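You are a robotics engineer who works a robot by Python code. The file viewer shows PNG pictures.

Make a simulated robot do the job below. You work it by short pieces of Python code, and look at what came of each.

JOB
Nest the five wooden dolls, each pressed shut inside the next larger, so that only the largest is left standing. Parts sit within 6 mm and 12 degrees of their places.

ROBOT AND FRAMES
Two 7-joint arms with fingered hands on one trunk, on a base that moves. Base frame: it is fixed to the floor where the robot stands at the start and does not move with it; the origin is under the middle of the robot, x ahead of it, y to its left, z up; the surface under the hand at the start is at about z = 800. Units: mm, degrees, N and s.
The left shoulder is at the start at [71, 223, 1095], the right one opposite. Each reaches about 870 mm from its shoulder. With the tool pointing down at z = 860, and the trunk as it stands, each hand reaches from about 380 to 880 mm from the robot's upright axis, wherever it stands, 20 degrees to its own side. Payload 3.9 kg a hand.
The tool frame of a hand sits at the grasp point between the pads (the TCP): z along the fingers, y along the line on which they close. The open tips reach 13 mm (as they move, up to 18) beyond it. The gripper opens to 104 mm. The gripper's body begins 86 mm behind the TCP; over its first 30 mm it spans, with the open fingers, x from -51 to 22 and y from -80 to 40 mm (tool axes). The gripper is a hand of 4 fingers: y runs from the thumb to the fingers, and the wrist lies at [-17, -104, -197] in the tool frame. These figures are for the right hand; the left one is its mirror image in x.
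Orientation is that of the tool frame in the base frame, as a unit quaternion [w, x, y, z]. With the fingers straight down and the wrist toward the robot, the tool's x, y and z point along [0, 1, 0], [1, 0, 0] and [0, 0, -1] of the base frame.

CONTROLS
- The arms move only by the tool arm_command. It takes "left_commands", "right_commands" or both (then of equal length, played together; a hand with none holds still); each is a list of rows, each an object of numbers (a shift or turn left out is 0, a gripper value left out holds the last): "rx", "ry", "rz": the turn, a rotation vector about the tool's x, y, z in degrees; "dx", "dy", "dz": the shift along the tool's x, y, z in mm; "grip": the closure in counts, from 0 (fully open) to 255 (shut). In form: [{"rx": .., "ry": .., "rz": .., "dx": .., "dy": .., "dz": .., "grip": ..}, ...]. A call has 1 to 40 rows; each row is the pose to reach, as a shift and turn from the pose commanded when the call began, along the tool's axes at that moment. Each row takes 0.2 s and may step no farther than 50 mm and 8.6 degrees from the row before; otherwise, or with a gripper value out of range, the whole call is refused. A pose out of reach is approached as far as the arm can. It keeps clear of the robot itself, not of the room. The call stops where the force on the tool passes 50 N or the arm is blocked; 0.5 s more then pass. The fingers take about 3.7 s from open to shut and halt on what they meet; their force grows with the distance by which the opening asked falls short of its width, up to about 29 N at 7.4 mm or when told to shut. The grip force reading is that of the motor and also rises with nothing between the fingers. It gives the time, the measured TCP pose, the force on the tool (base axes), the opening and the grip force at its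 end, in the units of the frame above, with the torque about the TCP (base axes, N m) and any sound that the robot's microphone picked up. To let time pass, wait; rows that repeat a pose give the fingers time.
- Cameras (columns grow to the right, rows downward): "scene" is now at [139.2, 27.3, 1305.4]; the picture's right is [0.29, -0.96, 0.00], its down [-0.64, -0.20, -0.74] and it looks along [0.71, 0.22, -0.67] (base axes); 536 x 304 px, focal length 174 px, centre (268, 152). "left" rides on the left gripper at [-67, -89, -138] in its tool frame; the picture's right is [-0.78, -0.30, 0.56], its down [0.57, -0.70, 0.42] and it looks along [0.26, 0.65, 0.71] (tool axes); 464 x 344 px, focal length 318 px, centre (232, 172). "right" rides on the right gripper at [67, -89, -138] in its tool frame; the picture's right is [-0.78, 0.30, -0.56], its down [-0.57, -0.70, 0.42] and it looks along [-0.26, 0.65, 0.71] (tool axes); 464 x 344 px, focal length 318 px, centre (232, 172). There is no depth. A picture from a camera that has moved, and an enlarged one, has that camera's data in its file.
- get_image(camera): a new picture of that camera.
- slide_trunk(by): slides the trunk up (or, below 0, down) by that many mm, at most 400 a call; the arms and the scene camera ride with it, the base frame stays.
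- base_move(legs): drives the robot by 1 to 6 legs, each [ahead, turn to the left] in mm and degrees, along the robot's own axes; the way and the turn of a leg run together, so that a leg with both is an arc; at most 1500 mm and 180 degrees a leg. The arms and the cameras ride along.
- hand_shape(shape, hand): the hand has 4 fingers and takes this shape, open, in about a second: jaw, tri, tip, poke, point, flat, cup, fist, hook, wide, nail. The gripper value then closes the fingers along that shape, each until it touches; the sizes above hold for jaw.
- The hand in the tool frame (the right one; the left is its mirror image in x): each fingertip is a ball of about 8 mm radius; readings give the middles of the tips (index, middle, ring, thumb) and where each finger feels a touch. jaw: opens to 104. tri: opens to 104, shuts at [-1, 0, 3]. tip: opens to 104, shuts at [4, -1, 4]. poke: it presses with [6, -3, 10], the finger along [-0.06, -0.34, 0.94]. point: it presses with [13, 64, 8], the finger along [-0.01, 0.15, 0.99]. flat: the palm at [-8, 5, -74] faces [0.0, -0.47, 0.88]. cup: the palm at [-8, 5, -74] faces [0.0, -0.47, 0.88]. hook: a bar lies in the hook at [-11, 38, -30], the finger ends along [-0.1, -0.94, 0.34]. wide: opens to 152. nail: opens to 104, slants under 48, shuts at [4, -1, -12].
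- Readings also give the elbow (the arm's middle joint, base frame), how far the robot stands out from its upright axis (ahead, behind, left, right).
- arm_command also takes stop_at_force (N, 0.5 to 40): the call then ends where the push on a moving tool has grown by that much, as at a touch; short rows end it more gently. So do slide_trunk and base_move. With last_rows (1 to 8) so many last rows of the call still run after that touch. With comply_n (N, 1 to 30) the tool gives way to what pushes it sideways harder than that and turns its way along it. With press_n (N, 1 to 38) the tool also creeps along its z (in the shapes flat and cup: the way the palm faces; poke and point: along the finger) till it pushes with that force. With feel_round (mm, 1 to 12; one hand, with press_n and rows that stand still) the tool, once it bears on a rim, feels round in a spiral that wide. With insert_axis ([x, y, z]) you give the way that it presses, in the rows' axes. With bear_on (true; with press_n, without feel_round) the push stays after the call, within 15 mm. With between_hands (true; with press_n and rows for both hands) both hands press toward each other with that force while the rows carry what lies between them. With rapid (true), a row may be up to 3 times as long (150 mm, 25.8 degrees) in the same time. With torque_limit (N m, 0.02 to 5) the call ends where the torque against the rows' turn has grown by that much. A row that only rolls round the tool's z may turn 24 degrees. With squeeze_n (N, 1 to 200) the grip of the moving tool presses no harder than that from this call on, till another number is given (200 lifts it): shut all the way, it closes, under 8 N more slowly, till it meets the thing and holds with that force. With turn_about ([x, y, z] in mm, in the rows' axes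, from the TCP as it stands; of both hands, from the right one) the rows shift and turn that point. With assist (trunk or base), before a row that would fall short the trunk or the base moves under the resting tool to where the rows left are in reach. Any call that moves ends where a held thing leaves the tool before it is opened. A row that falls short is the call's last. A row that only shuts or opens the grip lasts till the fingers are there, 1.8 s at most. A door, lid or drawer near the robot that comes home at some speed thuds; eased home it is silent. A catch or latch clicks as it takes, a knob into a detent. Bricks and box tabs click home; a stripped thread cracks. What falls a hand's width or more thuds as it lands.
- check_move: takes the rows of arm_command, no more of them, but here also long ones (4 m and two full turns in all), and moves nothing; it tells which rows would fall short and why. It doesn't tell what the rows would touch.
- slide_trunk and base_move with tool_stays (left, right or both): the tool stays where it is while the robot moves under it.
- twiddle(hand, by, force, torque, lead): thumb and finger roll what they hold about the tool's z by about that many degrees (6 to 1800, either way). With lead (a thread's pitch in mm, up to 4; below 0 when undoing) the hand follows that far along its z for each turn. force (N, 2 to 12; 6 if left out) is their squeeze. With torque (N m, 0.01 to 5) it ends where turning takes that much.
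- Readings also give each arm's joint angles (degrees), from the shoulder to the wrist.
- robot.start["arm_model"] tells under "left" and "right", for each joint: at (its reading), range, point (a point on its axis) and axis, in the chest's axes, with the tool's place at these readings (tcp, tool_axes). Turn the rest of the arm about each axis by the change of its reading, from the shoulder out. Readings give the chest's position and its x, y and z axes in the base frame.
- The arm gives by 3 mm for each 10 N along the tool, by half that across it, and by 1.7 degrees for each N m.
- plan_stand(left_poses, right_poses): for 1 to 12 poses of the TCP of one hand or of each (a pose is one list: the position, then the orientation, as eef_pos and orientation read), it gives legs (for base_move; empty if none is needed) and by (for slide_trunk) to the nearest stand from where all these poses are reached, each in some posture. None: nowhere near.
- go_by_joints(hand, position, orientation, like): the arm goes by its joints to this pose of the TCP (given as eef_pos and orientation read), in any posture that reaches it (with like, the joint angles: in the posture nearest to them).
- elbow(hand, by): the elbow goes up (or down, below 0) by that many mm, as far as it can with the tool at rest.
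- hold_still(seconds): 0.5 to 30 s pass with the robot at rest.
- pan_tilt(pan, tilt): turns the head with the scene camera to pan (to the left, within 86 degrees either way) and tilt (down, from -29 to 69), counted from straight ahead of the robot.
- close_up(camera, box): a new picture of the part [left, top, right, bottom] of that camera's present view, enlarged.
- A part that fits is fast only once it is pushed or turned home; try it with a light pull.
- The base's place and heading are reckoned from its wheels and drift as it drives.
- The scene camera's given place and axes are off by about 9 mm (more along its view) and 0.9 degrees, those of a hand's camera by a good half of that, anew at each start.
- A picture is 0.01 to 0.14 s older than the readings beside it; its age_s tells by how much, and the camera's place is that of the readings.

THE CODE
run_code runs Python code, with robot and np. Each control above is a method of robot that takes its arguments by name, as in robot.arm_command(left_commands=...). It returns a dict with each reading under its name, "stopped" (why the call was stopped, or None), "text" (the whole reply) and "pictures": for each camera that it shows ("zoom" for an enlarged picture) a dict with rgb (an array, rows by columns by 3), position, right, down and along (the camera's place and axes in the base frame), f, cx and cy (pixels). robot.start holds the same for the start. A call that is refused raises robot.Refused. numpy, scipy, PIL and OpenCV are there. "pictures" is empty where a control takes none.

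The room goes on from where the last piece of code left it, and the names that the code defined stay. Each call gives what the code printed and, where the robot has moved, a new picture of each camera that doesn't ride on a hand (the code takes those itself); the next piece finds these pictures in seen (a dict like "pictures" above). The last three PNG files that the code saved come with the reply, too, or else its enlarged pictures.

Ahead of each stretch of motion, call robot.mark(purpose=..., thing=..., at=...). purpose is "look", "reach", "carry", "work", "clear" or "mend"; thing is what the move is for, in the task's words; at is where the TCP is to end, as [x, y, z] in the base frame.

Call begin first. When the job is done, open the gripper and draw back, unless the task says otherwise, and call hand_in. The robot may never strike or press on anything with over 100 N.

Request:
begin()

```text
The code runs in /workdir/runs/start0.
t: 0.0
left_eef_pos: [436.9, 440.7, 1044.8]
left_orientation: [0.0, 0.707, 0.707, 0.0]
left_contact_force: [-0.5, -0.6, -0.1]
left_ft_torque: [-0.02, -0.01, -0.02]
left_width: 103.9
left_finger_force: 0.1
left_shape: jaw
left_fingertips: [[-12.8, 59.0, 3.3], [10.5, 60.3, 4.0], [35.3, 59.7, 0.2], [0.3, -60.1, 1.2]]
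left_joint angles: [3.0, 61.0, 38.0, 128.7, 70.7, -104.8, 19.5]
left_elbow: [102.1, 480.8, 969.3]
right_eef_pos: [606.8, 10.8, 1115.7]
right_orientation: [0.0, 0.707, 0.707, 0.001]
right_contact_force: [-0.6, -0.5, 0.0]
right_ft_torque: [-0.03, -0.01, -0.03]
right_width: 103.6
right_finger_force: 0.1
right_shape: jaw
right_fingertips: [[11.7, 58.7, 3.1], [-10.2, 60.0, 4.3], [-34.2, 58.7, -0.2], [0.6, -60.6, 0.1]]
right_joint angles: [101.4, 43.7, -61.2, 76.3, -107.1, 89.5, -127.1]
right_elbow: [354.5, -296.4, 1212.5]
trunk travel left (down, up): [-548.0, 392.0]
robot x, y, heading: [0.3, 4.0, -0.0]
stands out: [685.0, 235.0, 558.0, 370.0]
chest position: [0.1, 1.0, 1095.1]
chest axes: [[1.0, 0.0, -0.0002], [0.0, 1.0, -0.0001], [0.0002, 0.0001, 1.0]]
head pan, tilt: [17.0, 42.2]
at 0 s; pictures: scene
```

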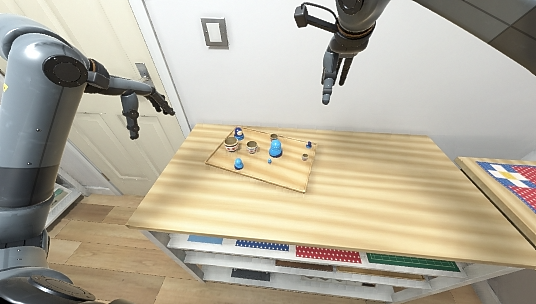

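```python
from PIL import Image
print(robot.start.keys())
print(robot.start['arm_model'])
p=robot.start['pictures']['scene']
print({k:v for k,v in p.items() if k!='rgb'})
r=robot.close_up(camera='scene',box=[200,115,330,200])
z=r['pictures']['zoom']
print(r['text'])
print({k:v for k,v in z.items() if k!='rgb'},z['rgb'].shape)
```

```text
dict_keys(['stopped', 'text', 't', 'left_eef_pos', 'left_orientation', 'left_contact_force', 'left_ft_torque', 'left_width', 'left_finger_force', 'left_shape', 'left_fingertips', 'left_joint angles', 'left_elbow', 'right_eef_pos', 'right_orientation', 'right_contact_force', 'right_ft_torque', 'right_width', 'right_finger_force', 'right_shape', 'right_fingertips', 'right_joint angles', 'right_elbow', 'trunk travel left (down, up)', 'robot x, y, heading', 'stands out', 'chest position', 'chest axes', 'head pan, tilt', 'pictures', 'arm_model'])
{'left': {'at': [2.97, 60.98, 37.96, 128.66, 70.69, -104.79, 19.47], 'range': [[-66.0, 170.0], [-23.0, 147.0], [-147.0, 147.0], [2.0, 144.0], [-164.0, 164.0], [-115.0, 115.0], [-172.0, 172.0]], 'point': [[69.8, 153.4, 0.1], [70.9, 222.9, 0.1], [74.1, 298.7, -41.8], [104.5, 484.2, -122.7], [182.2, 474.7, -41.1], [331.7, 458.0, 145.7], [364.8, 458.0, 101.7]], 'axis': [[0.0001, -0.9553, -0.2957], [0.9987, -0.0153, 0.0496], [-0.0374, -0.8743, 0.484], [0.6426, -0.392, -0.6583], [-0.5742, 0.3225, -0.7525], [-0.2662, -0.9428, -0.2009], [-0.6019, -0.0002, 0.7985]], 'slides': [False, False, False, False, False, False, False], 'tcp': [436.2, 441.3, -50.9], 'tool_axes': [[0.0001, 1.0, 0.0002], [1.0, -0.0001, 0.0002], [0.0002, 0.0002, -1.0]]}, 'right': {'at': [101.44, 43.66, -61.21, 76.27, -107.07, 89.49, -127.14], 'range': [[-66.0, 170.0], [-23.0, 147.0], [-147.0, 147.0], [2.0, 144.0], [-164.0, 164.0], [-115.0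, 115.0], [-172.0, 172.0]], 'point': [[69.8, -153.7, 0.1], [89.9, -215.9, 23.6], [166.0, -248.3, 49.7], [352.2, -296.8, 119.5], [428.7, -227.1, 165.0], [502.5, -5.2, 218.1], [535.6, -5.2, 174.2]], 'axis': [[-0.0001, -0.9554, 0.2954], [0.1985, -0.2895, -0.9364], [0.8773, -0.3735, 0.3015], [-0.3845, -0.1707, 0.9072], [0.4874, 0.7971, 0.3566], [-0.6366, 0.6039, -0.4797], [0.602, 0.0003, -0.7985]], 'slides': [False, False, False, False, False, False, False], 'tcp': [607.0, 11.7, 21.6], 'tool_axes': [[-0.0001, 1.0, 0.0003], [1.0, 0.0001, 0.0002], [0.0002, 0.0003, -1.0]]}}
{'position': array([ 139.2,   27.3, 1305.4]), 'right': array([ 2.922e-01, -9.564e-01,  1.000e-04]), 'down': array([-0.6419, -0.1962, -0.7412]), 'along': array([ 0.7089,  0.2165, -0.6712]), 'f': 174.2, 'cx': 268.0, 'cy': 152.0, 'age_s': 0.046}
3.58 times; it has an f, cx and cy of its own
{'position': array([ 139.2,   27.3, 1305.4]), 'right': array([ 2.922e-01, -9.564e-01,  1.000e-04]), 'down': array([-0.6419, -0.1962, -0.7412]), 'along': array([ 0.7089,  0.2165, -0.6712]), 'f': 623.1, 'cx': 278.7, 'cy': 132.3, 'age_s': 0.046} (304, 536, 3)
at 0 s; pictures: 002_zoom.png
```

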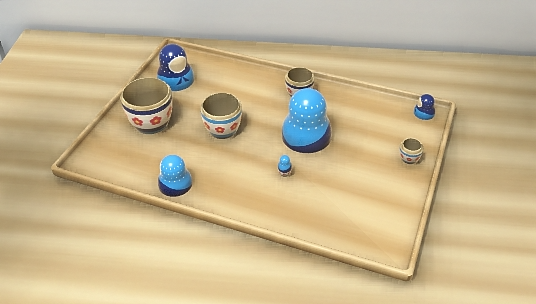

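```python
def save(img,name,s=1):
    im=Image.fromarray(img)
    if s!=1: im=im.resize((int(im.width*s),int(im.height*s)),Image.LANCZOS)
    im.save(name)
Z={}
for n,b in dict(a=[218,121,278,157],b=[260,126,325,167],c=[225,140,285,176]).items():
    Z[n]=robot.close_up(camera='scene',box=b)['pictures']['zoom']
    print({k:v for k,v in Z[n].items() if k in('f','cx','cy')})
    save(Z[n]['rgb'],n+'.png',2)
```

```text
{'f': 1471.3, 'cx': 436.9, 'cy': 261.8}
{'f': 1291.9, 'cx': 86.3, 'cy': 192.8}
{'f': 1471.3, 'cx': 377.8, 'cy': 101.3}
at 0 s; pictures: a.png, b.png, c.png
```

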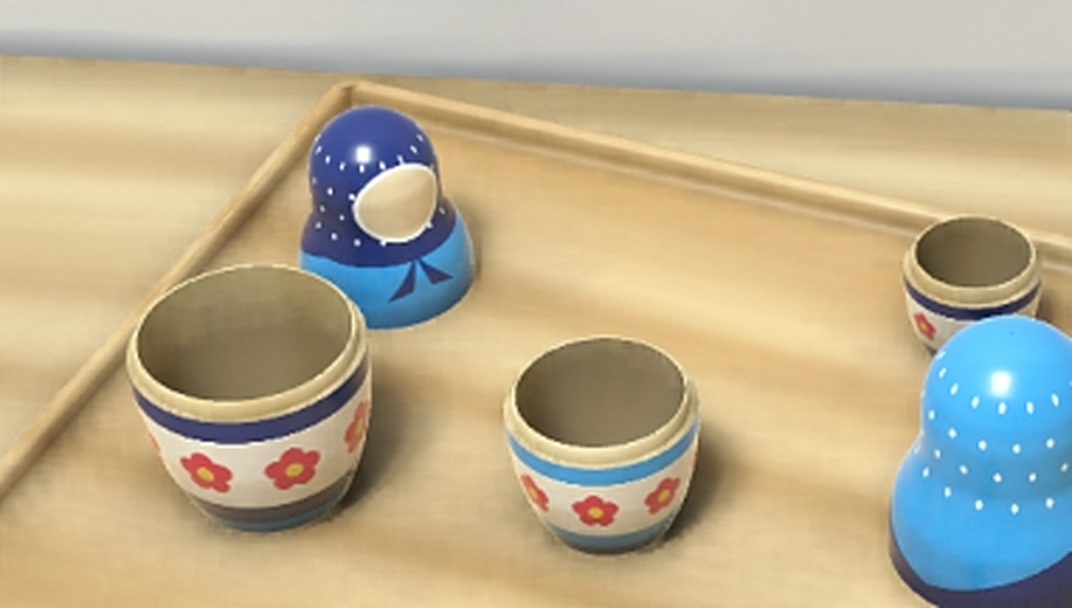

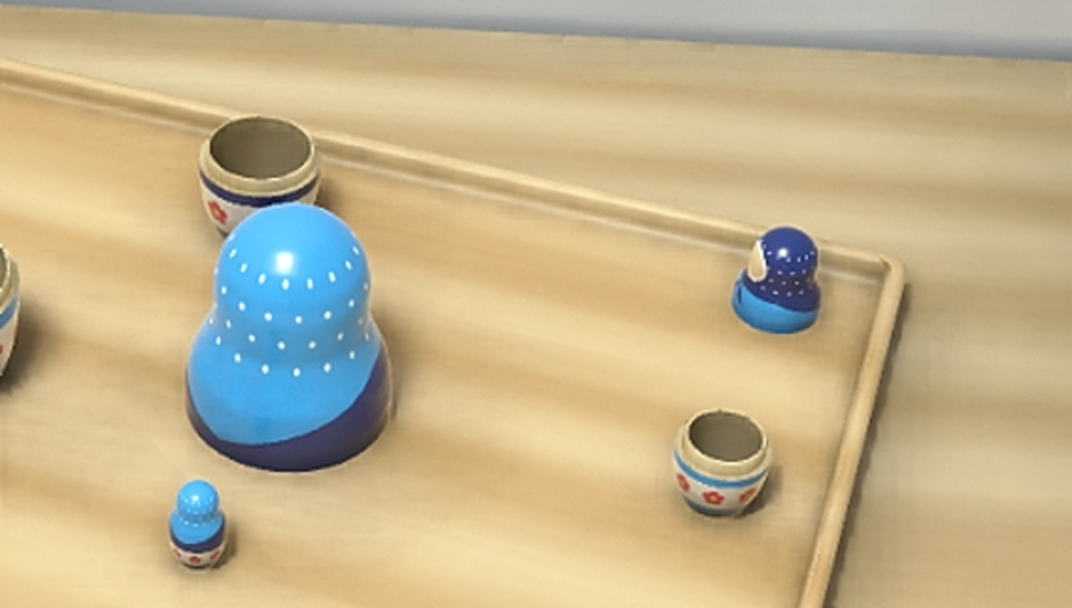

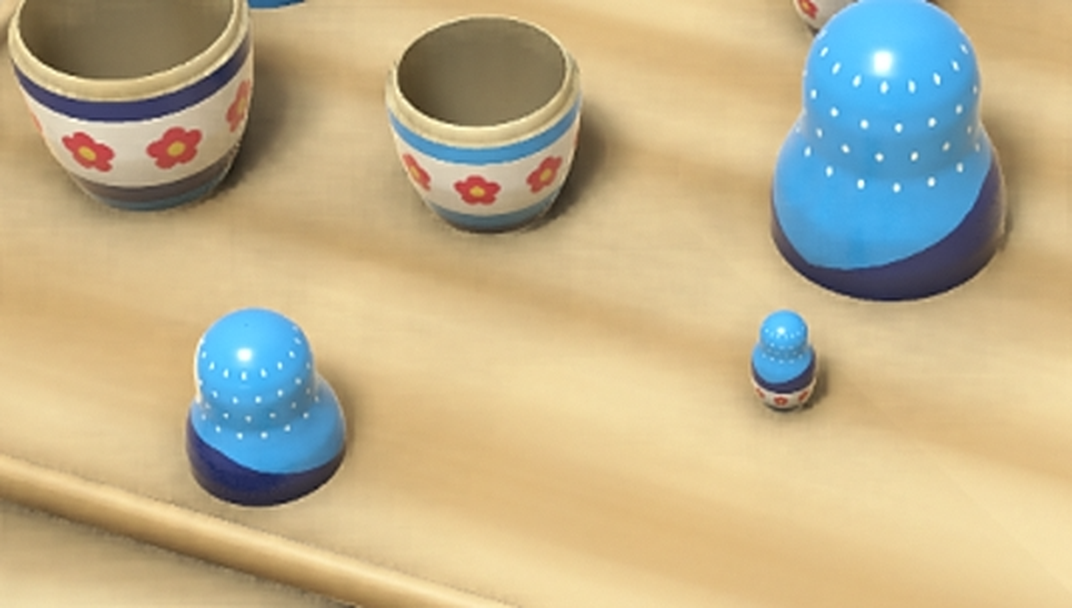

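```python
L0=robot.get_image(camera='left')['pictures']['left'];R0=robot.get_image(camera='right')['pictures']['right']
save(L0['rgb'],'l.png',2);save(R0['rgb'],'r.png',2)
for p in (L0,R0): print({k:v for k,v in p.items() if k!='rgb'})
```

```text
{'position': array([ 347.3,  375.5, 1181.3]), 'right': array([-0.2974, -0.7754, -0.5571]), 'down': array([-0.7007,  0.5736, -0.4243]), 'along': array([ 0.6485,  0.2642, -0.7139]), 'f': 317.8, 'cx': 232.0, 'cy': 172.0, 'age_s': 0.042}
{'position': array([ 518.2,   79.8, 1255.3]), 'right': array([ 0.2981, -0.7752,  0.5569]), 'down': array([-0.7015, -0.5736, -0.423 ]), 'along': array([ 0.6473, -0.2645, -0.7148]), 'f': 317.8, 'cx': 232.0, 'cy': 172.0, 'age_s': 0.02}
at 0 s; pictures: l.png, r.png
```

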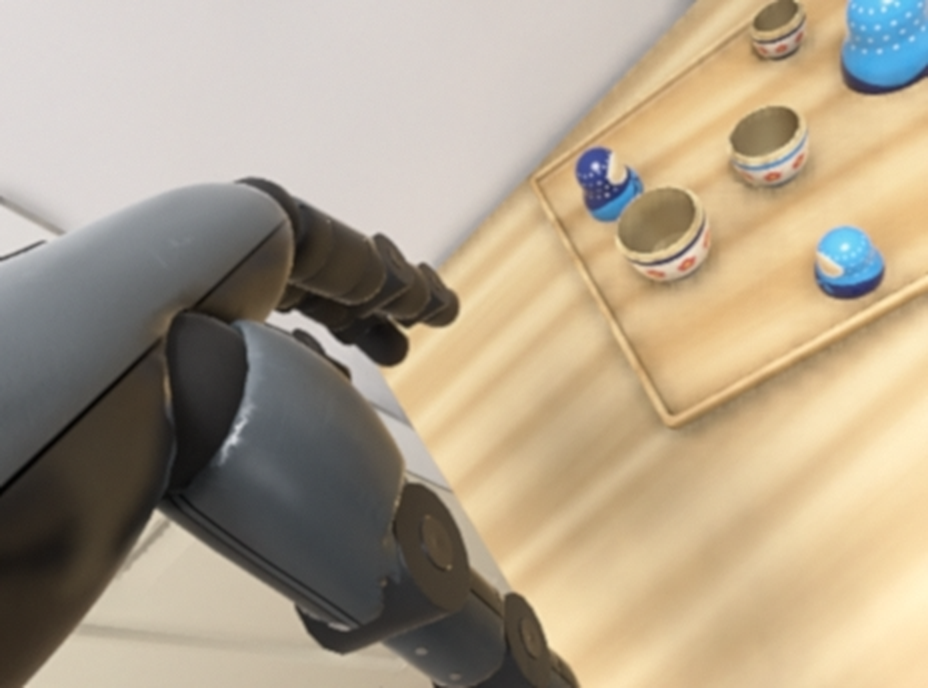

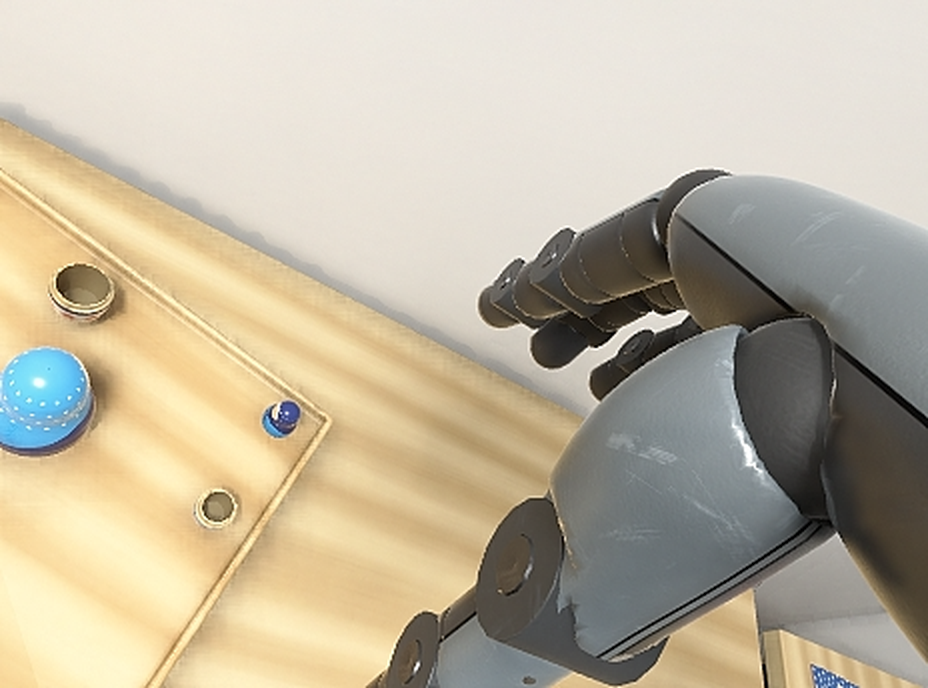

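```python
def cu(cam,box):
    return robot.close_up(camera=cam,box=[int(round(b)) for b in box])['pictures']['zoom']
def ray(p,u,v):
    d=p['along']+p['right']*(u-p['cx'])/p['f']+p['down']*(v-p['cy'])/p['f']
    return np.array(p['position'],float),d/np.linalg.norm(d)
def onz(p,u,v,z):
    o,d=ray(p,u,v);return o+d*(z-o[2])/d[2]
def proj(p,X):
    X=np.asarray(X,float)-p['position']
    w=X@p['along']
    return np.stack([p['cx']+p['f']*(X@p['right'])/w,p['cy']+p['f']*(X@p['down'])/w],-1)
def tri(obs):
    A=np.zeros((3,3));b=np.zeros(3);rs=[ray(*o) for o in obs]
    for o,d in rs:
        M=np.eye(3)-np.outer(d,d);A+=M;b+=M@o
    X=np.linalg.solve(A,b)
    return X,[round(float(np.linalg.norm(np.cross(X-o,d))),1) for o,d in rs]
Z['S']=z
Z['L1']=cu('left',[280,40,420,150]);Z['L2']=cu('left',[360,0,464,80]);Z['R1']=cu('right',[0,120,160,280])
for n in('L1','L2','R1'): save(Z[n]['rgb'],n+'.png',2);print(Z[n]['rgb'].shape,Z[n]['f'],Z[n]['cx'],Z[n]['cy'])
```

```text
(344, 464, 3) 993.8 -137.0 412.8
(344, 464, 3) 1366.5 -533.6 739.6
(344, 464, 3) 683.2 498.8 111.8
at 0 s; pictures: L1.png, L2.png, R1.png
```

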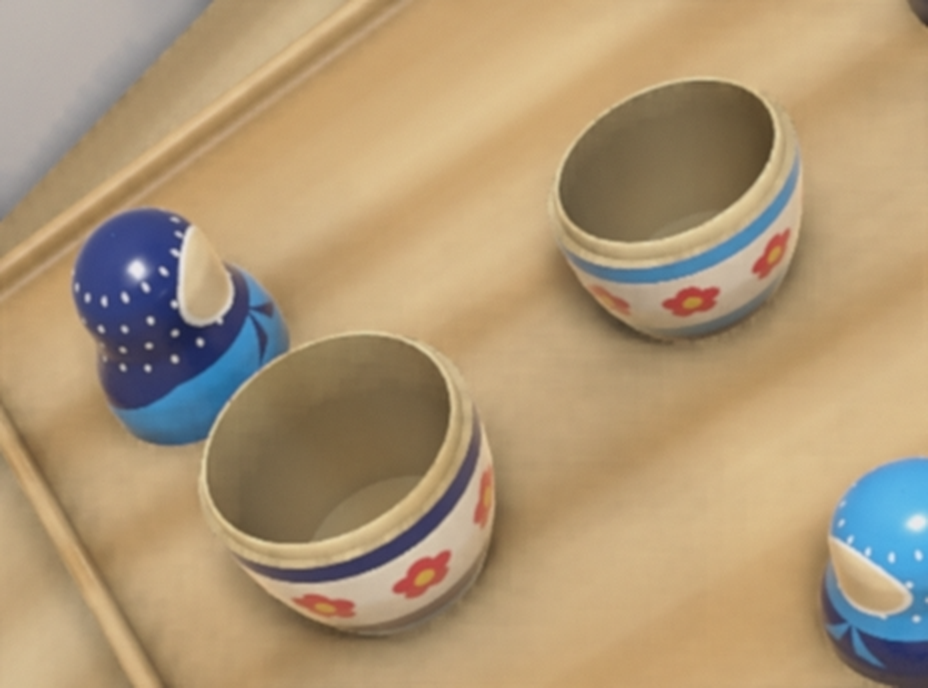

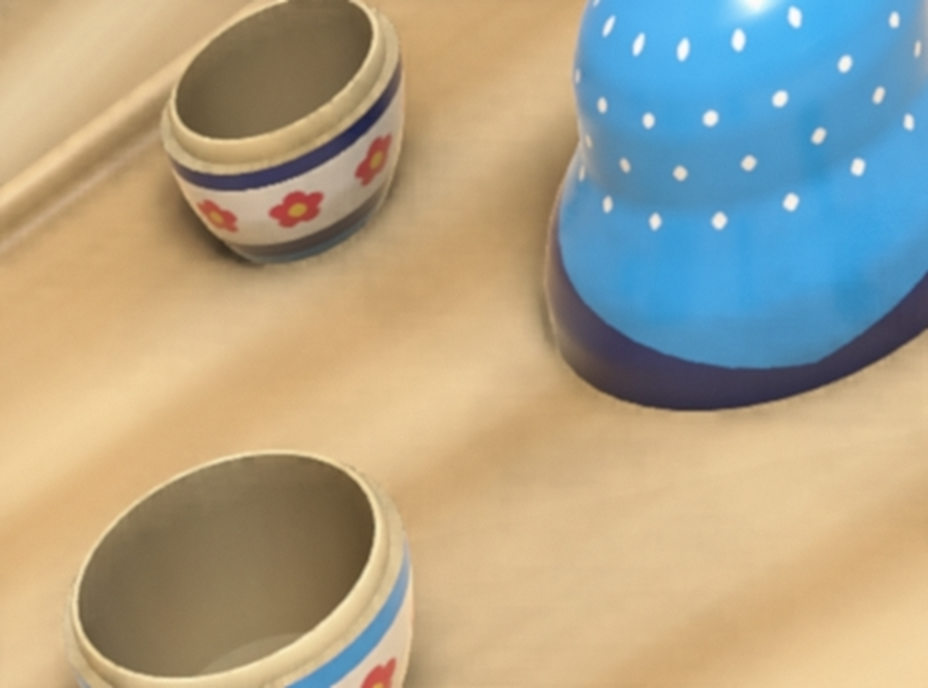

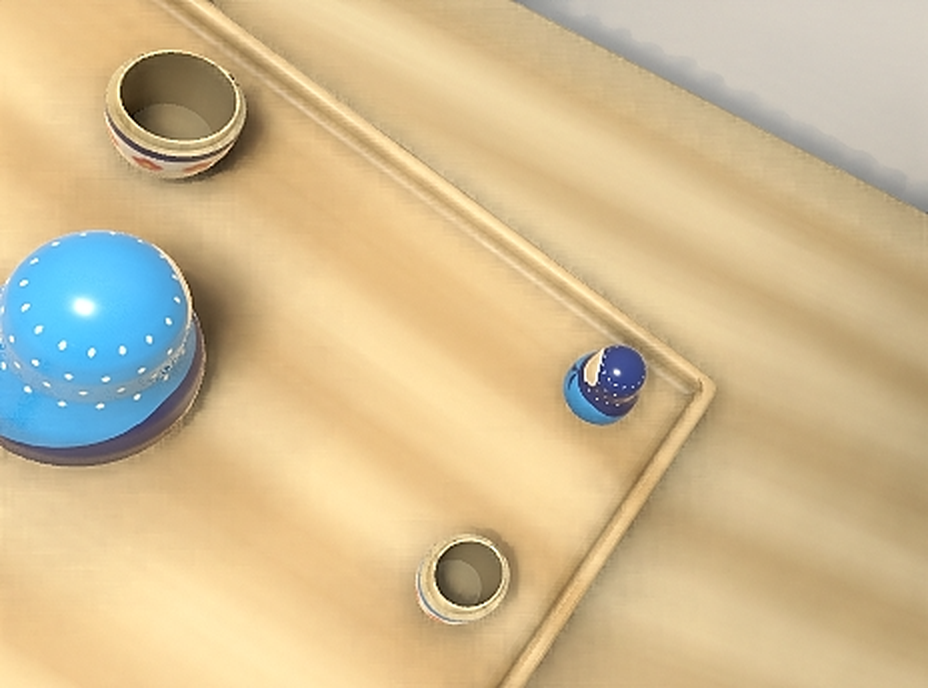

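```python
def o(n,u,v): return (Z[n],u/2,v/2)
print('B1',tri([o('a',245,333),o('L1',328,438)]))
print('B2',tri([o('a',600,392),o('L1',667,161)]))
print('B3',tri([o('a',974,252),o('L2',275,66)]),tri([o('b',260,148),o('R1',178,97)]),tri([o('L2',275,66),o('R1',178,97)]))
print('B4',tri([o('b',725,436),o('R1',469,573)]))
print('T4',tri([o('b',790,255),o('R1',618,371)]))
print('T1',tri([o('b',293,278),o('R1',95,323)]))
print('T2',tri([o('a',372,168),o('L1',143,280)]))
print('T3',tri([o('c',254,362),(L0,843/2,252/2)]))
for n,(im,u,v,w) in dict(T1=('b',287,390,202),T2=('a',386,265,172),T3=('c',266,440,160),T4=('b',776,298,88),D5=('b',197,548,58),B1=('a',272,468,245),B2=('a',606,498,195),B4=('b',718,487,100)).items():
    X=onz(Z[im],u/2,v/2,805);d=(X-Z[im]['position'])@Z[im]['along']
    print(n,X.round(1),'dia',w/2*d/Z[im]['f'])
for u,v in[(54,170),(168,40),(455,103),(411,277)]: print(onz(Z['S'],u,v,815).round())
for u,v in[(127,224),(196,124),(429,136),(535,262)]: print(onz(robot.start['pictures']['scene'],u,v,800).round())
```

```text
B1 (array([634.84051816, 341.09112593, 853.61923119]), [2.2, 2.2])
B2 (array([651.26519462, 254.9888497 , 842.39135762]), [2.4, 2.4])
B3 (array([745.74710041, 185.6817876 , 831.56605978]), [3.1, 3.1]) (array([736.32222236, 183.00433903, 842.50127753]), [0.5, 0.5]) (array([742.81641555, 186.57272259, 830.07599459]), [0.1, 0.1])
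B4 (array([661.75297409,  33.74024449, 833.02463183]), [0.8, 0.8])
T4 (array([744.70336865,  27.06276353, 831.91760764]), [1.4, 1.4])
T1 (array([659.82508427, 152.62127912, 860.46537411]), [0.2, 0.2])
T2 (array([722.54530687, 348.22422938, 841.01178618]), [3.0, 3.0])
T3 (array([554.18861567, 274.10508016, 829.51449504]), [2.1, 2.1])
T1 [675.5 156.6 805. ] dia 58.171549279126026
T2 [731.1 351.2 805. ] dia 48.25598011612586
T3 [555.7 273.6 805. ] dia 37.2172176517832
T4 [758.   27.1 805. ] dia 26.37813493763702
D5 [607.2 163.3 805. ] dia 15.647915581243884
B1 [642.7 343.9 805. ] dia 63.38828831132267
B2 [657.  257.1 805. ] dia 49.879318103690686
B4 [671.8  32.2 805. ] dia 27.65420366282145
[526. 404. 815.]
[796. 390. 815.]
[773.  -7. 815.]
[501.   9. 815.]
[246. 497. 800.]
[772. 616. 800.]
[1009. -517.  800.]
[ 473. -582.  800.]
at 0 s; pictures: none, as the robot has not moved
```

```python
S0=robot.start['pictures']['scene']
P0=dict(B1=[637,342,825],B2=[653,256,820],B3=[743,186,815],B4=[667,33,812],T1=[668,155,835],T2=[726,349,828],T3=[555,274,822],T4=[752,27,815],D5=[605,163,815])
def zoom_at(cam,p,X,k=6):
    u,v=proj(p,X);H,W=p['rgb'].shape[:2];w=W/k/2;h=H/k/2
    if not(0<u<W and 0<v<H): return None
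    u=min(max(u,w),W-w);v=min(max(v,h),H-h)
    return cu(cam,[u-w,v-h,u+w,v+h])
V0={}
for n,X in P0.items():
    for cam,p in(('scene',S0),('left',L0),('right',R0)):
        q=zoom_at(cam,p,X)
        if q is not None: V0[n,cam]=q
print(V0.keys())
def crop(p,X,half,size=400):
    u,v=proj(p,X);d=(np.array(X)-p['position'])@p['along'];h=half*p['f']/d
    return Image.fromarray(p['rgb']).transform((size,size),Image.EXTENT,(u-h,v-h,u+h,v+h),Image.BICUBIC)
def sheet(ims,name,cols=3):
    w,h=ims[0].size;rows=(len(ims)+cols-1)//cols
    S=Image.new('RGB',(w*min(cols,len(ims)),h*rows))
    for i,m in enumerate(ims): S.paste(m,(w*(i%cols),h*(i//cols)))
    S.save(name)
sheet([crop(V0[k],P0[k[0]],26) for k in V0 if k[0] in('B4','T4','D5')],'s1.png')
sheet([crop(V0[k],P0[k[0]],40) for k in V0 if k[0] in('B3','T3')],'s2.png')
```

```text
dict_keys([('B1', 'scene'), ('B1', 'left'), ('B2', 'scene'), ('B2', 'left'), ('B3', 'scene'), ('B3', 'left'), ('B3', 'right'), ('B4', 'scene'), ('B4', 'right'), ('T1', 'scene'), ('T1', 'left'), ('T1', 'right'), ('T2', 'scene'), ('T2', 'left'), ('T3', 'scene'), ('T3', 'left'), ('T4', 'scene'), ('T4', 'right'), ('D5', 'scene')])
at 0 s; pictures: s1.png, s2.png
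```

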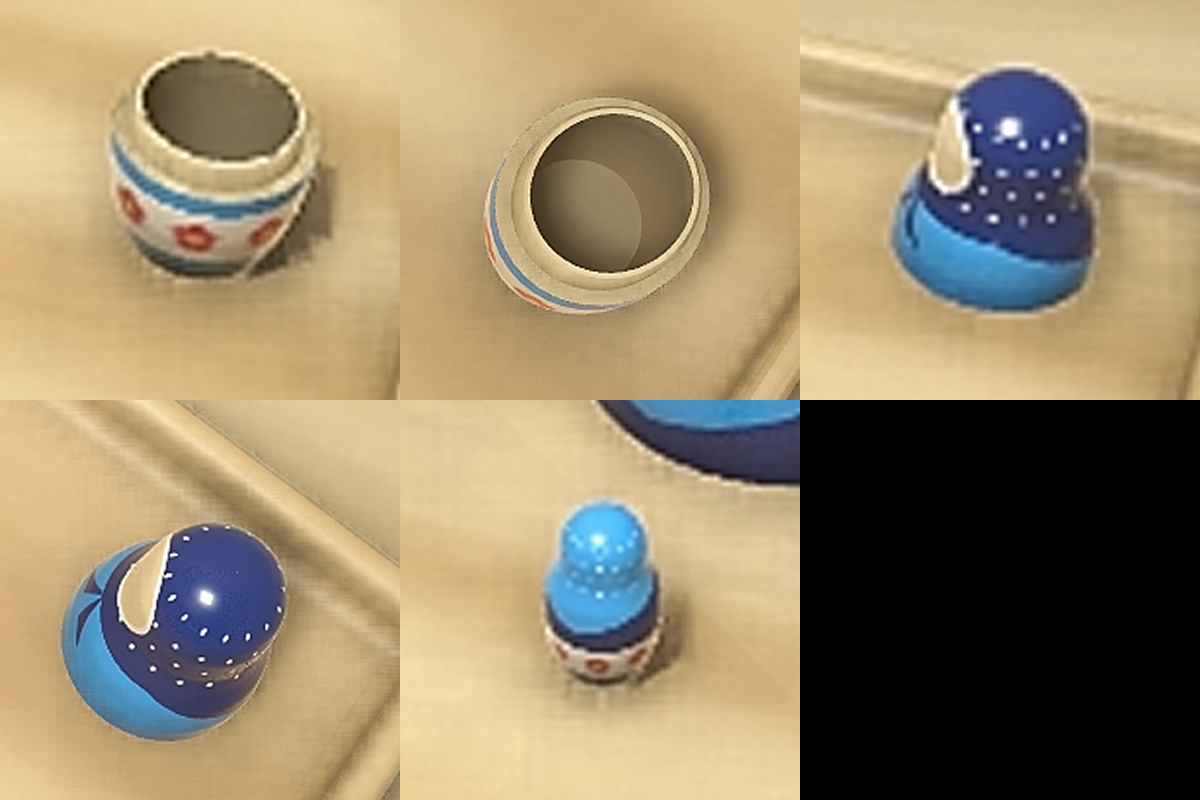

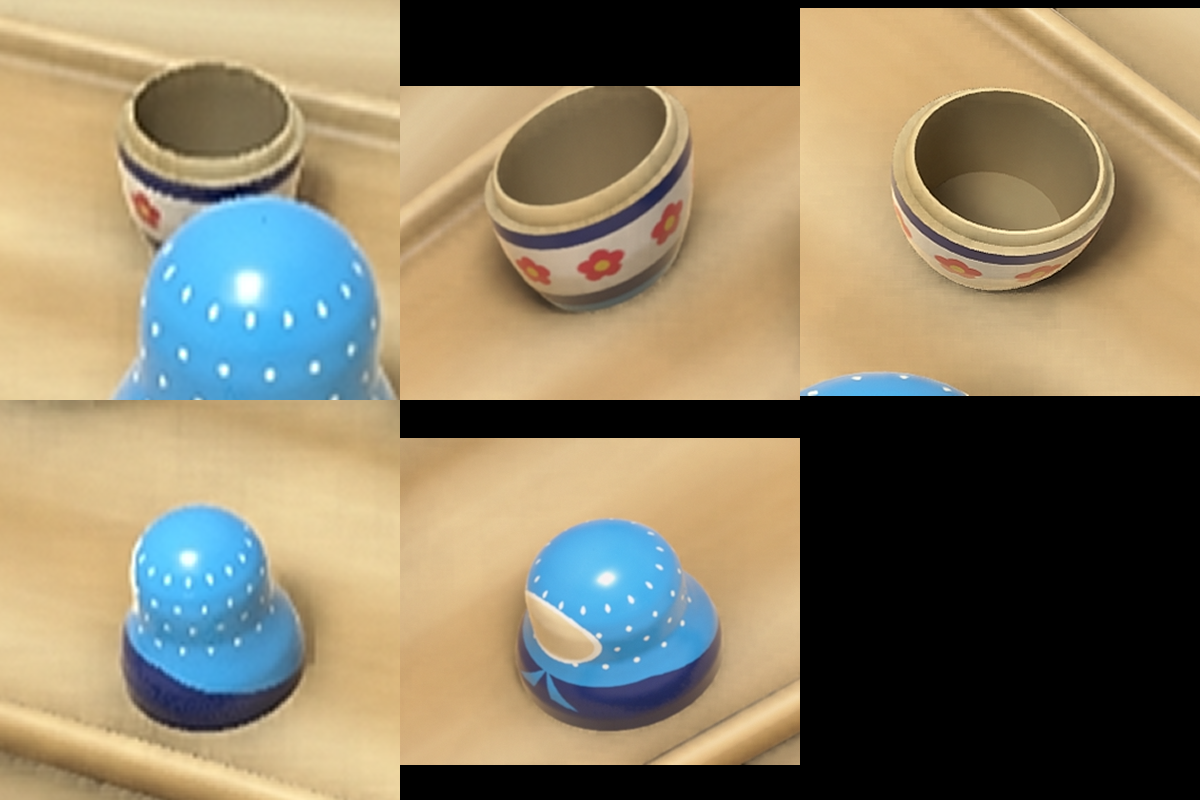

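```python
import cv2
from scipy import ndimage as ndi
from scipy.optimize import least_squares
from scipy.spatial.transform import Rotation as Rot, Slerp
from scipy.interpolate import PchipInterpolator
def samp(img,u,v): return ndi.map_coordinates(img,[v-.5,u-.5],order=1,mode='nearest')
def circ(c,r,n=90):
    a=np.linspace(0,2*np.pi,n,endpoint=False);return np.array(c,float)+r*np.stack([np.cos(a),np.sin(a),0*a],1)
def rim_pts(p,uv,c,r,lo=.7,hi=1.2,n=90):
    g=ndi.gaussian_filter(p['rgb'].astype(float).mean(2),.7);H,W=g.shape
    E=proj(p,circ(c,r,n));E=E-E.mean(0);uv=np.array(uv,float)
    s=np.linspace(lo,hi,160);out=[]
    for e in E:
        u=uv[0]+s*e[0];v=uv[1]+s*e[1]
        if u.min()<1 or v.min()<1 or u.max()>W-1 or v.max()>H-1: continue
        d=np.gradient(np.log(samp(g,u,v)+5));i=d.argmax()
        if 2<i<157: out.append([u[i],v[i]])
    return np.array(out)
def dark_centre(p,c,r):
    g=ndi.gaussian_filter(p['rgb'].astype(float).mean(2),1)
    E=proj(p,circ(c,r,60));m=E.mean(0);E-=m;R=np.abs(E).max();best=None
    for k in(.9,.95,1,1.05,1.1):
      du,dv=np.meshgrid(np.linspace(-R,R,61),np.linspace(-R,R,61));du=du.ravel()[:,None]+m[0];dv=dv.ravel()[:,None]+m[1]
      sc=np.clip(samp(g,du+E[:,0]*k*1.05,dv+E[:,1]*k*1.05)-samp(g,du+E[:,0]*k*.93,dv+E[:,1]*k*.93),-20,50).mean(1)
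      i=sc.argmax()
      if best is None or sc[i]>best[0]: best=(sc[i],[du[i,0],dv[i,0]],k)
    return best[1],best[2]
def blue_pts(p,X,n=120,thr=None):
    im=p['rgb'].astype(float);b=ndi.gaussian_filter(im[...,2]-im[...,0],.6);H,W=b.shape
    m=b>5;lab,k=ndi.label(m);u,v=proj(p,X)
    yy,xx=np.nonzero(m);i=((xx-u)**2+(yy-v)**2).argmin();m=ndi.binary_fill_holes(lab==lab[yy[i],xx[i]])
    c=max(cv2.findContours(m.astype(np.uint8),cv2.RETR_EXTERNAL,cv2.CHAIN_APPROX_NONE)[0],key=len)[:,0].astype(float)+.5
    cs=ndi.gaussian_filter1d(c,2.5,axis=0,mode='wrap');t=np.roll(cs,-1,0)-np.roll(cs,1,0);nn=np.stack([-t[:,1],t[:,0]],1);nn/=np.linalg.norm(nn,axis=1)[:,None]+1e-9
    if ((cs-cs.mean(0))*nn).sum()<0: nn=-nn
    out=[];s=np.linspace(-4,4,65)
    for j in np.unique(np.linspace(0,len(c)-1,n).astype(int)):
        u=cs[j,0]+s*nn[j,0];v=cs[j,1]+s*nn[j,1]
        if u.min()<1 or v.min()<1 or u.max()>W-1 or v.max()>H-1: continue
        q=samp(b,u,v)
        if q[-1]>-25 or q[0]<10: continue
        i=np.argmax(q<(q[0]+q[-1])/2);out.append([u[i],v[i]])
    return np.array(out)
def show(p,sets,X,half,size=400):
    from PIL import ImageDraw
    u,v=proj(p,X);d=(np.array(X)-p['position'])@p['along'];h=half*p['f']/d
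    im=crop(p,X,half,size);D=ImageDraw.Draw(im)
    for pts,col in zip(sets,['red','lime','yellow','magenta','white','cyan']):
        for a,b in pts:
            x=(a-u+h)/(2*h)*size;y=(b-v+h)/(2*h)*size;D.ellipse([x-1,y-1,x+1,y+1],fill=col)
    return im
RIM0=dict(B1=([635,341,853],27),B2=([651,255,842],21.5),B3=([741,185,834],16),B4=([662,34,831],10.3))
OBS=[];ims=[]
for (n,cam),p in V0.items():
    if n[0]=='B':
        c,r=RIM0[n];uv,k=dark_centre(p,c,r);pts=rim_pts(p,uv,c,r*k,.85,1.12)
    else: pts=blue_pts(p,np.array(P0[n])+[0,0,5])
    OBS.append(dict(n=n,cam=cam,p=p,pts=pts,view=cam+'0'))
    ims.append(show(p,[pts],P0[n],{'1':60,'2':50,'3':40,'4':28,'5':22}[n[1]],300))
sheet(ims,'s1.png',5)
```

```text
at 0 s; pictures: s1.png
```

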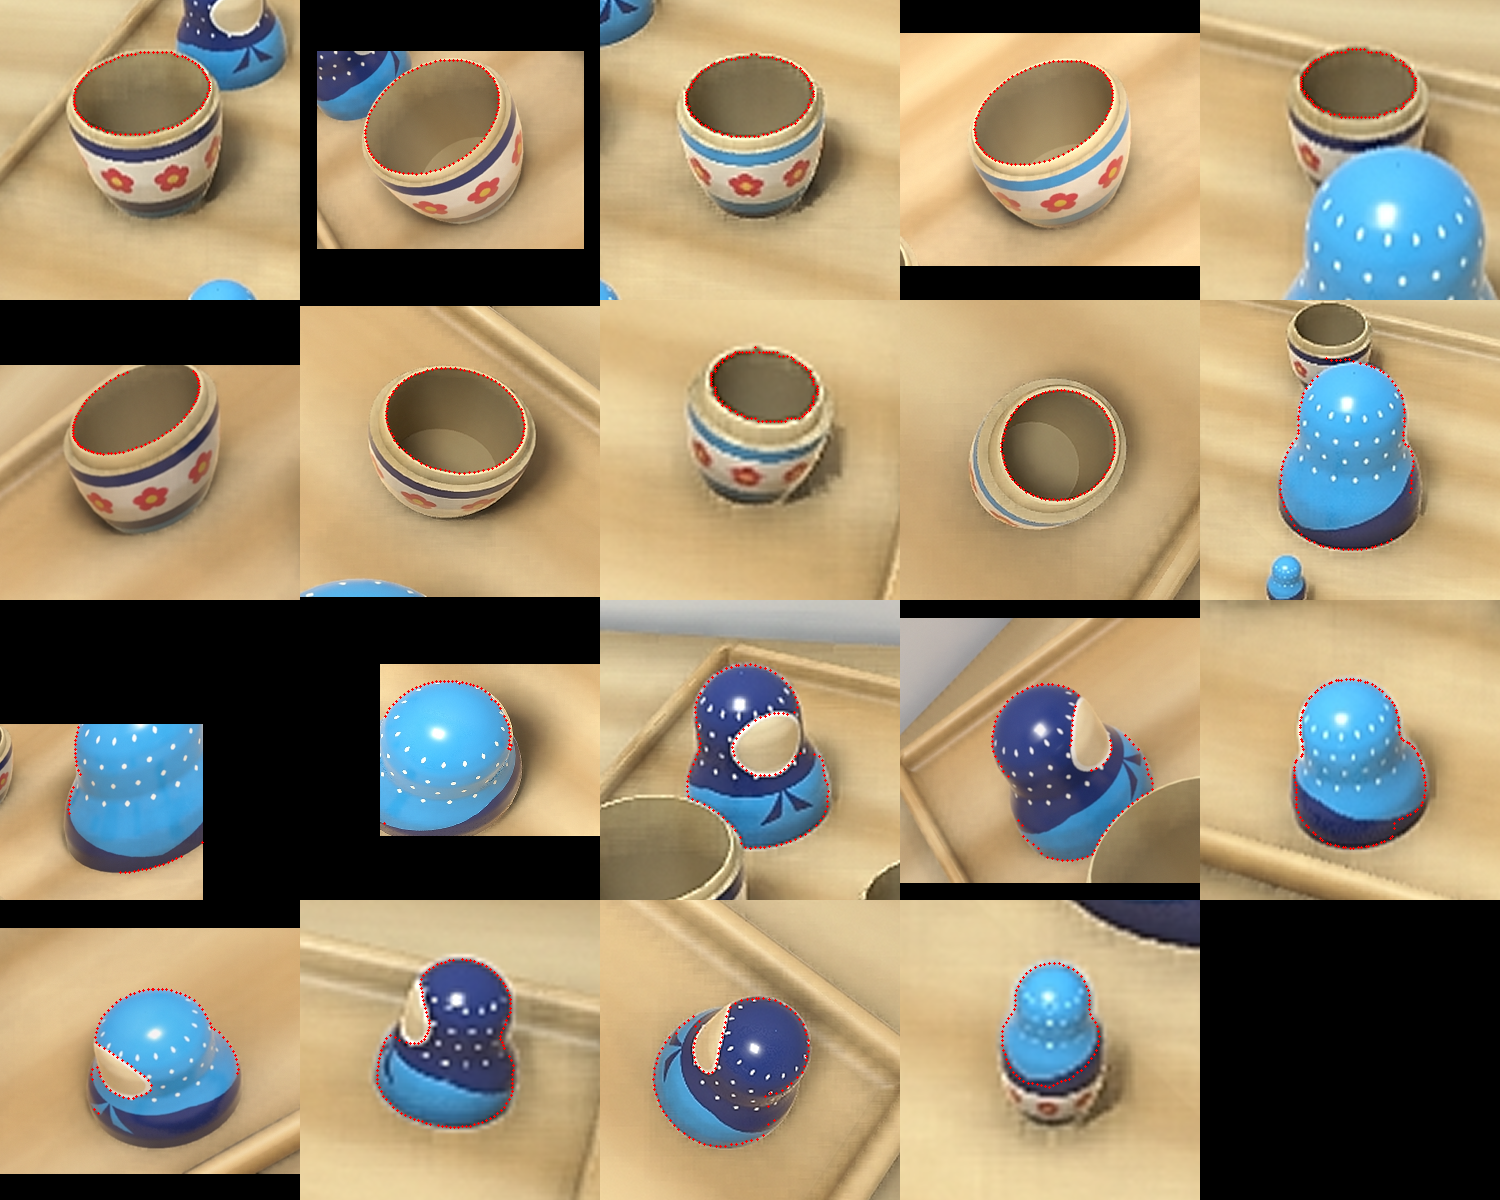

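```python
def blue_pts(p,X,n=120,thr=-.3,w=3):
    im=ndi.gaussian_filter(p['rgb'].astype(float),(.6,.6,0));b=np.log((im[...,2]+8)/(im[...,0]+8));H,W=b.shape
    m=(b>thr)&~((im[...,0]>150)&(b<.1));m=ndi.binary_opening(m,iterations=1);lab,k=ndi.label(m);u,v=proj(p,X)
    yy,xx=np.nonzero(m&(b>.4));i=((xx-u)**2+(yy-v)**2).argmin();m=ndi.binary_fill_holes(lab==lab[yy[i],xx[i]])
    c=max(cv2.findContours(m.astype(np.uint8),cv2.RETR_EXTERNAL,cv2.CHAIN_APPROX_NONE)[0],key=len)[:,0].astype(float)+.5
    cs=ndi.gaussian_filter1d(c,2.5,axis=0,mode='wrap');t=np.roll(cs,-1,0)-np.roll(cs,1,0);nn=np.stack([-t[:,1],t[:,0]],1);nn/=np.linalg.norm(nn,axis=1)[:,None]+1e-9
    if ((cs-cs.mean(0))*nn).sum()<0: nn=-nn
    out=[];s=np.linspace(-w,w,61)
    for j in np.unique(np.linspace(0,len(c)-1,n).astype(int)):
        u=cs[j,0]+s*nn[j,0];v=cs[j,1]+s*nn[j,1]
        if u.min()<1 or v.min()<1 or u.max()>W-1 or v.max()>H-1: continue
        q=samp(im[...,0],u,v)
        if samp(b,u,v)[-1]>-.3 or q[-1]<q[0]+20: continue
        i=np.gradient(q).argmax()
        if 0<i<60: out.append([u[i],v[i]])
    return np.array(out)
for ob in OBS:
    if ob['n'][0]!='B': ob['pts']=blue_pts(ob['p'],np.array(P0[ob['n']])+[0,0,5])
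def corr(p,e):
    M=np.stack([p['right'],p['down'],p['along']],1);M2=M@Rot.from_rotvec(np.radians(e[3:6])).as_matrix()
    q=dict(p);q['position']=p['position']+M@np.array(e[:3]);q['right'],q['down'],q['along']=M2.T;return q
def rays(p,pts):
    d=p['along']+np.outer((pts[:,0]-p['cx'])/p['f'],p['right'])+np.outer((pts[:,1]-p['cy'])/p['f'],p['down'])
    return p['position'],d/np.linalg.norm(d,axis=1)[:,None]
KT=[0,.12,.24,.36,.46,.56]
def profile(pr):
    tc=pr[6];t=np.linspace(0,tc,36);r=PchipInterpolator(KT+[tc],[1]+list(pr[:6]))(t)
    a=np.linspace(0,np.pi/2,30)[1:]
    return np.r_[t,tc+(1-tc)*np.sin(a)],np.r_[r,pr[5]*np.abs(np.cos(a))**pr[7]]
def sil_res(o,d,c,h,r):
    k=(c[2]+h[None,:]-o[2])/d[:,2:3]
    x=o[0]+k*d[:,0:1]-c[0];y=o[1]+k*d[:,1:2]-c[1];rho=np.hypot(x,y)+1e-9
    sl=(x*d[:,0:1]+y*d[:,1:2])/rho/d[:,2:3]
    e=rho-r;i=e.argmin(1);j=np.arange(len(d))
    return e[j,i]/np.sqrt(1+sl[j,i]**2)
par=dict(z0=[800.],scene=[0.]*6,left=[0.]*6,right=[0.]*6,prof=[.99,.94,.84,.7,.66,.67,.7,1.],
 B1=[635,341,53,27.],B2=[651,255,42,21.5],B3=[741,185,32,16.],B4=[662,34,24,10.3],
 T1=[670,155,72,30.],T2=[728,350,58,24.],T3=[555,274,44,19.],T4=[752,27,30,13.5],D5=[605,163,18,7.8,12])
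def geom(n,P):
    q=P[n];z0=P['z0'][0]
    if n[0]=='B': return np.array([q[0],q[1],z0]),np.array([q[2]]),np.array([q[3]])
    t,r=profile(P['prof']);return np.array([q[0],q[1],z0+(q[4] if len(q)>4 else 0)]),t*q[2],r*q[3]
def camfix(ob,P):
    q=corr(ob['p'],P[ob['cam']])
    if 'v_'+ob['view'] in P: q=corr(q,P['v_'+ob['view']])
    return q
def obres(ob,P):
    o_,d=rays(camfix(ob,P),ob['pts']);return sil_res(o_,d,*geom(ob['n'],P))
def fit(par,OBS,free=None,extra=None):
    keys=[k for k in par if free is None or k in free];ix=np.cumsum([0]+[len(par[k]) for k in keys])
    def un(x):
        P=dict(par);P.update({k:x[ix[i]:ix[i+1]] for i,k in enumerate(keys)});return P
    def f(x,sc):
        P=un(x);R=[]
        for ob in OBS:
            e=obres(ob,P)/sc;R.append(np.sign(e)*np.sqrt(np.log1p(e*e))*sc/(.8 if ob['cam']=='scene' else .5))
        R+=[np.array(P['scene'])/[5,5,8,.55,.55,.55]]+[np.array(P[c])/[3,3,4.5,.3,.3,.3] for c in('left','right')]
        R+=[np.array(P[k])/[.3,.3,.3,.05,.05,.05] for k in P if k.startswith('v_')]
        R.append((np.array(P['prof'])-[.99,.94,.84,.7,.66,.67,.7,1.])/.05)
        R.append([(P['D5'][2]/P['D5'][3]-P['T4'][2]/P['T4'][3])/.05,(P['D5'][4]/P['D5'][2]-.7)/.03])
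        if extra: R.append(extra(P))
        return np.concatenate(R)
    x=np.concatenate([np.array(par[k],float) for k in keys])
    for sc in(3,.8,.25):
        s=least_squares(f,x,args=(sc,),x_scale='jac',max_nfev=25);x=s.x
    sd=np.sqrt(np.diag(np.linalg.pinv(s.jac.T@s.jac)))
    return un(x),{k:sd[ix[i]:ix[i+1]] for i,k in enumerate(keys)}
np.set_printoptions(precision=2,suppress=True,linewidth=160)
import time;t0=time.time()
par,sd=fit(par,OBS);print(time.time()-t0)
for k in par: print(k,np.array(par[k]),sd[k])
print([(ob['n'],ob['cam'],round(float(np.median(np.abs(obres(ob,par)))),2)) for ob in OBS])
```

```text
Traceback (most recent call last):
  File "code8", line 57, in f
    e=obres(ob,P)/sc;R.append(np.sign(e)*np.sqrt(np.log1p(e*e))*sc/(.8 if ob['cam']=='scene' else .5))
      ~~~~~^^^^^^
  File "code8", line 49, in obres
    o_,d=rays(camfix(ob,P),ob['pts']);return sil_res(o_,d,*geom(ob['n'],P))
                                                           ~~~~^^^^^^^^^^^
  File "code8", line 43, in geom
    t,r=profile(P['prof']);return np.array([q[0],q[1],z0+(q[4] if len(q)>4 else 0)]),t*q[2],r*q[3]
        ~~~~~~~^^^^^^^^^^^
  File "code8", line 28, in profile
    tc=pr[6];t=np.linspace(0,tc,36);r=PchipInterpolator(KT+[tc],[1]+list(pr[:6]))(t)
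                                      ~~~~~~~~~~~~~~~~~^^^^^^^^^^^^^^^^^^^^^^^^^^
ValueError: `x` must be strictly increasing sequence.
at 0 s; pictures: none, as the robot has not moved
```

```python
def profile(pr):
    tc=float(np.clip(pr[6],.6,.85));t=np.linspace(0,tc,36);r=PchipInterpolator(KT+[tc],[1]+list(pr[:6]))(t)
    a=np.linspace(0,np.pi/2,30)[1:]
    return np.r_[t,tc+(1-tc)*np.sin(a)],np.r_[r,pr[5]*np.abs(np.cos(a))**np.clip(pr[7],.3,2)]
t0=time.time()
par,sd=fit(par,OBS,free=[k for k in par if k!='prof'])
par,sd=fit(par,OBS);print(time.time()-t0)
for k in par: print(k,np.array(par[k]),sd[k])
print([(ob['n'],ob['cam'],round(float(np.median(np.abs(obres(ob,par)))),2)) for ob in OBS])
def showob(ob,P,size=300):
    e=np.abs(obres(ob,P))<.4;c,h,r=geom(ob['n'],P);q=camfix(ob,P)
    return show(q,[ob['pts'][~e],ob['pts'][e],proj(q,circ(c+[0,0,h[0]],r[0],30))],c+[0,0,h.max()*.5],{'1':60,'2':50,'3':40,'4':28,'5':22}[ob['n'][1]],size)
sheet([showob(ob,par) for ob in OBS],'s1.png',5)
```

```text
14.23185682296753
z0 [809.33] [5.59]
scene [-0.84 -2.7   5.74 -0.3   0.03  0.1 ] [2.79 2.92 3.98 0.16 0.18 0.14]
left [-0.15 -0.64 -6.1   0.45  0.17  0.05] [2.4  2.58 3.04 0.16 0.17 0.16]
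right [-1.56  0.74  4.    0.1  -0.06 -0.34] [2.59 2.29 3.14 0.22 0.22 0.2 ]
prof [0.99 0.96 0.81 0.74 0.66 0.73 0.66 0.99] [0.01 0.01 0.04 0.02 0.05 0.01 0.02 0.05]
B1 [632.11 337.1   48.38  25.64] [4.1  2.71 0.71 0.3 ]
B2 [646.02 251.28  39.45  20.23] [4.19 2.37 0.59 0.24]
B3 [736.57 182.77  30.56  14.91] [5.09 2.49 0.54 0.18]
B4 [662.34  34.01  21.64   9.65] [4.37 3.13 0.63 0.12]
T1 [664.49 154.39  67.03  28.37] [4.38 2.46 1.22 0.38]
T2 [718.46 343.31  52.28  23.18] [4.97 2.87 0.78 0.31]
T3 [549.89 269.5   39.57  17.75] [3.39 2.33 0.74 0.24]
T4 [745.62  28.01  27.37  12.53] [5.25 3.29 0.68 0.18]
D5 [597.23 160.89  16.46   7.49  11.52] [3.83 2.36 0.47 0.16 0.58]
[('B1', 'scene', 0.23), ('B1', 'left', 0.06), ('B2', 'scene', 0.2), ('B2', 'left', 0.05), ('B3', 'scene', 0.32), ('B3', 'left', 0.07), ('B3', 'right', 0.07), ('B4', 'scene', 0.19), ('B4', 'right', 0.05), ('T1', 'scene', 0.32), ('T1', 'left', 0.08), ('T1', 'right', 0.16), ('T2', 'scene', 0.37), ('T2', 'left', 0.1), ('T3', 'scene', 0.16), ('T3', 'left', 0.1), ('T4', 'scene', 0.21), ('T4', 'right', 0.1), ('D5', 'scene', 0.12)]
at 0 s; pictures: s1.png
```

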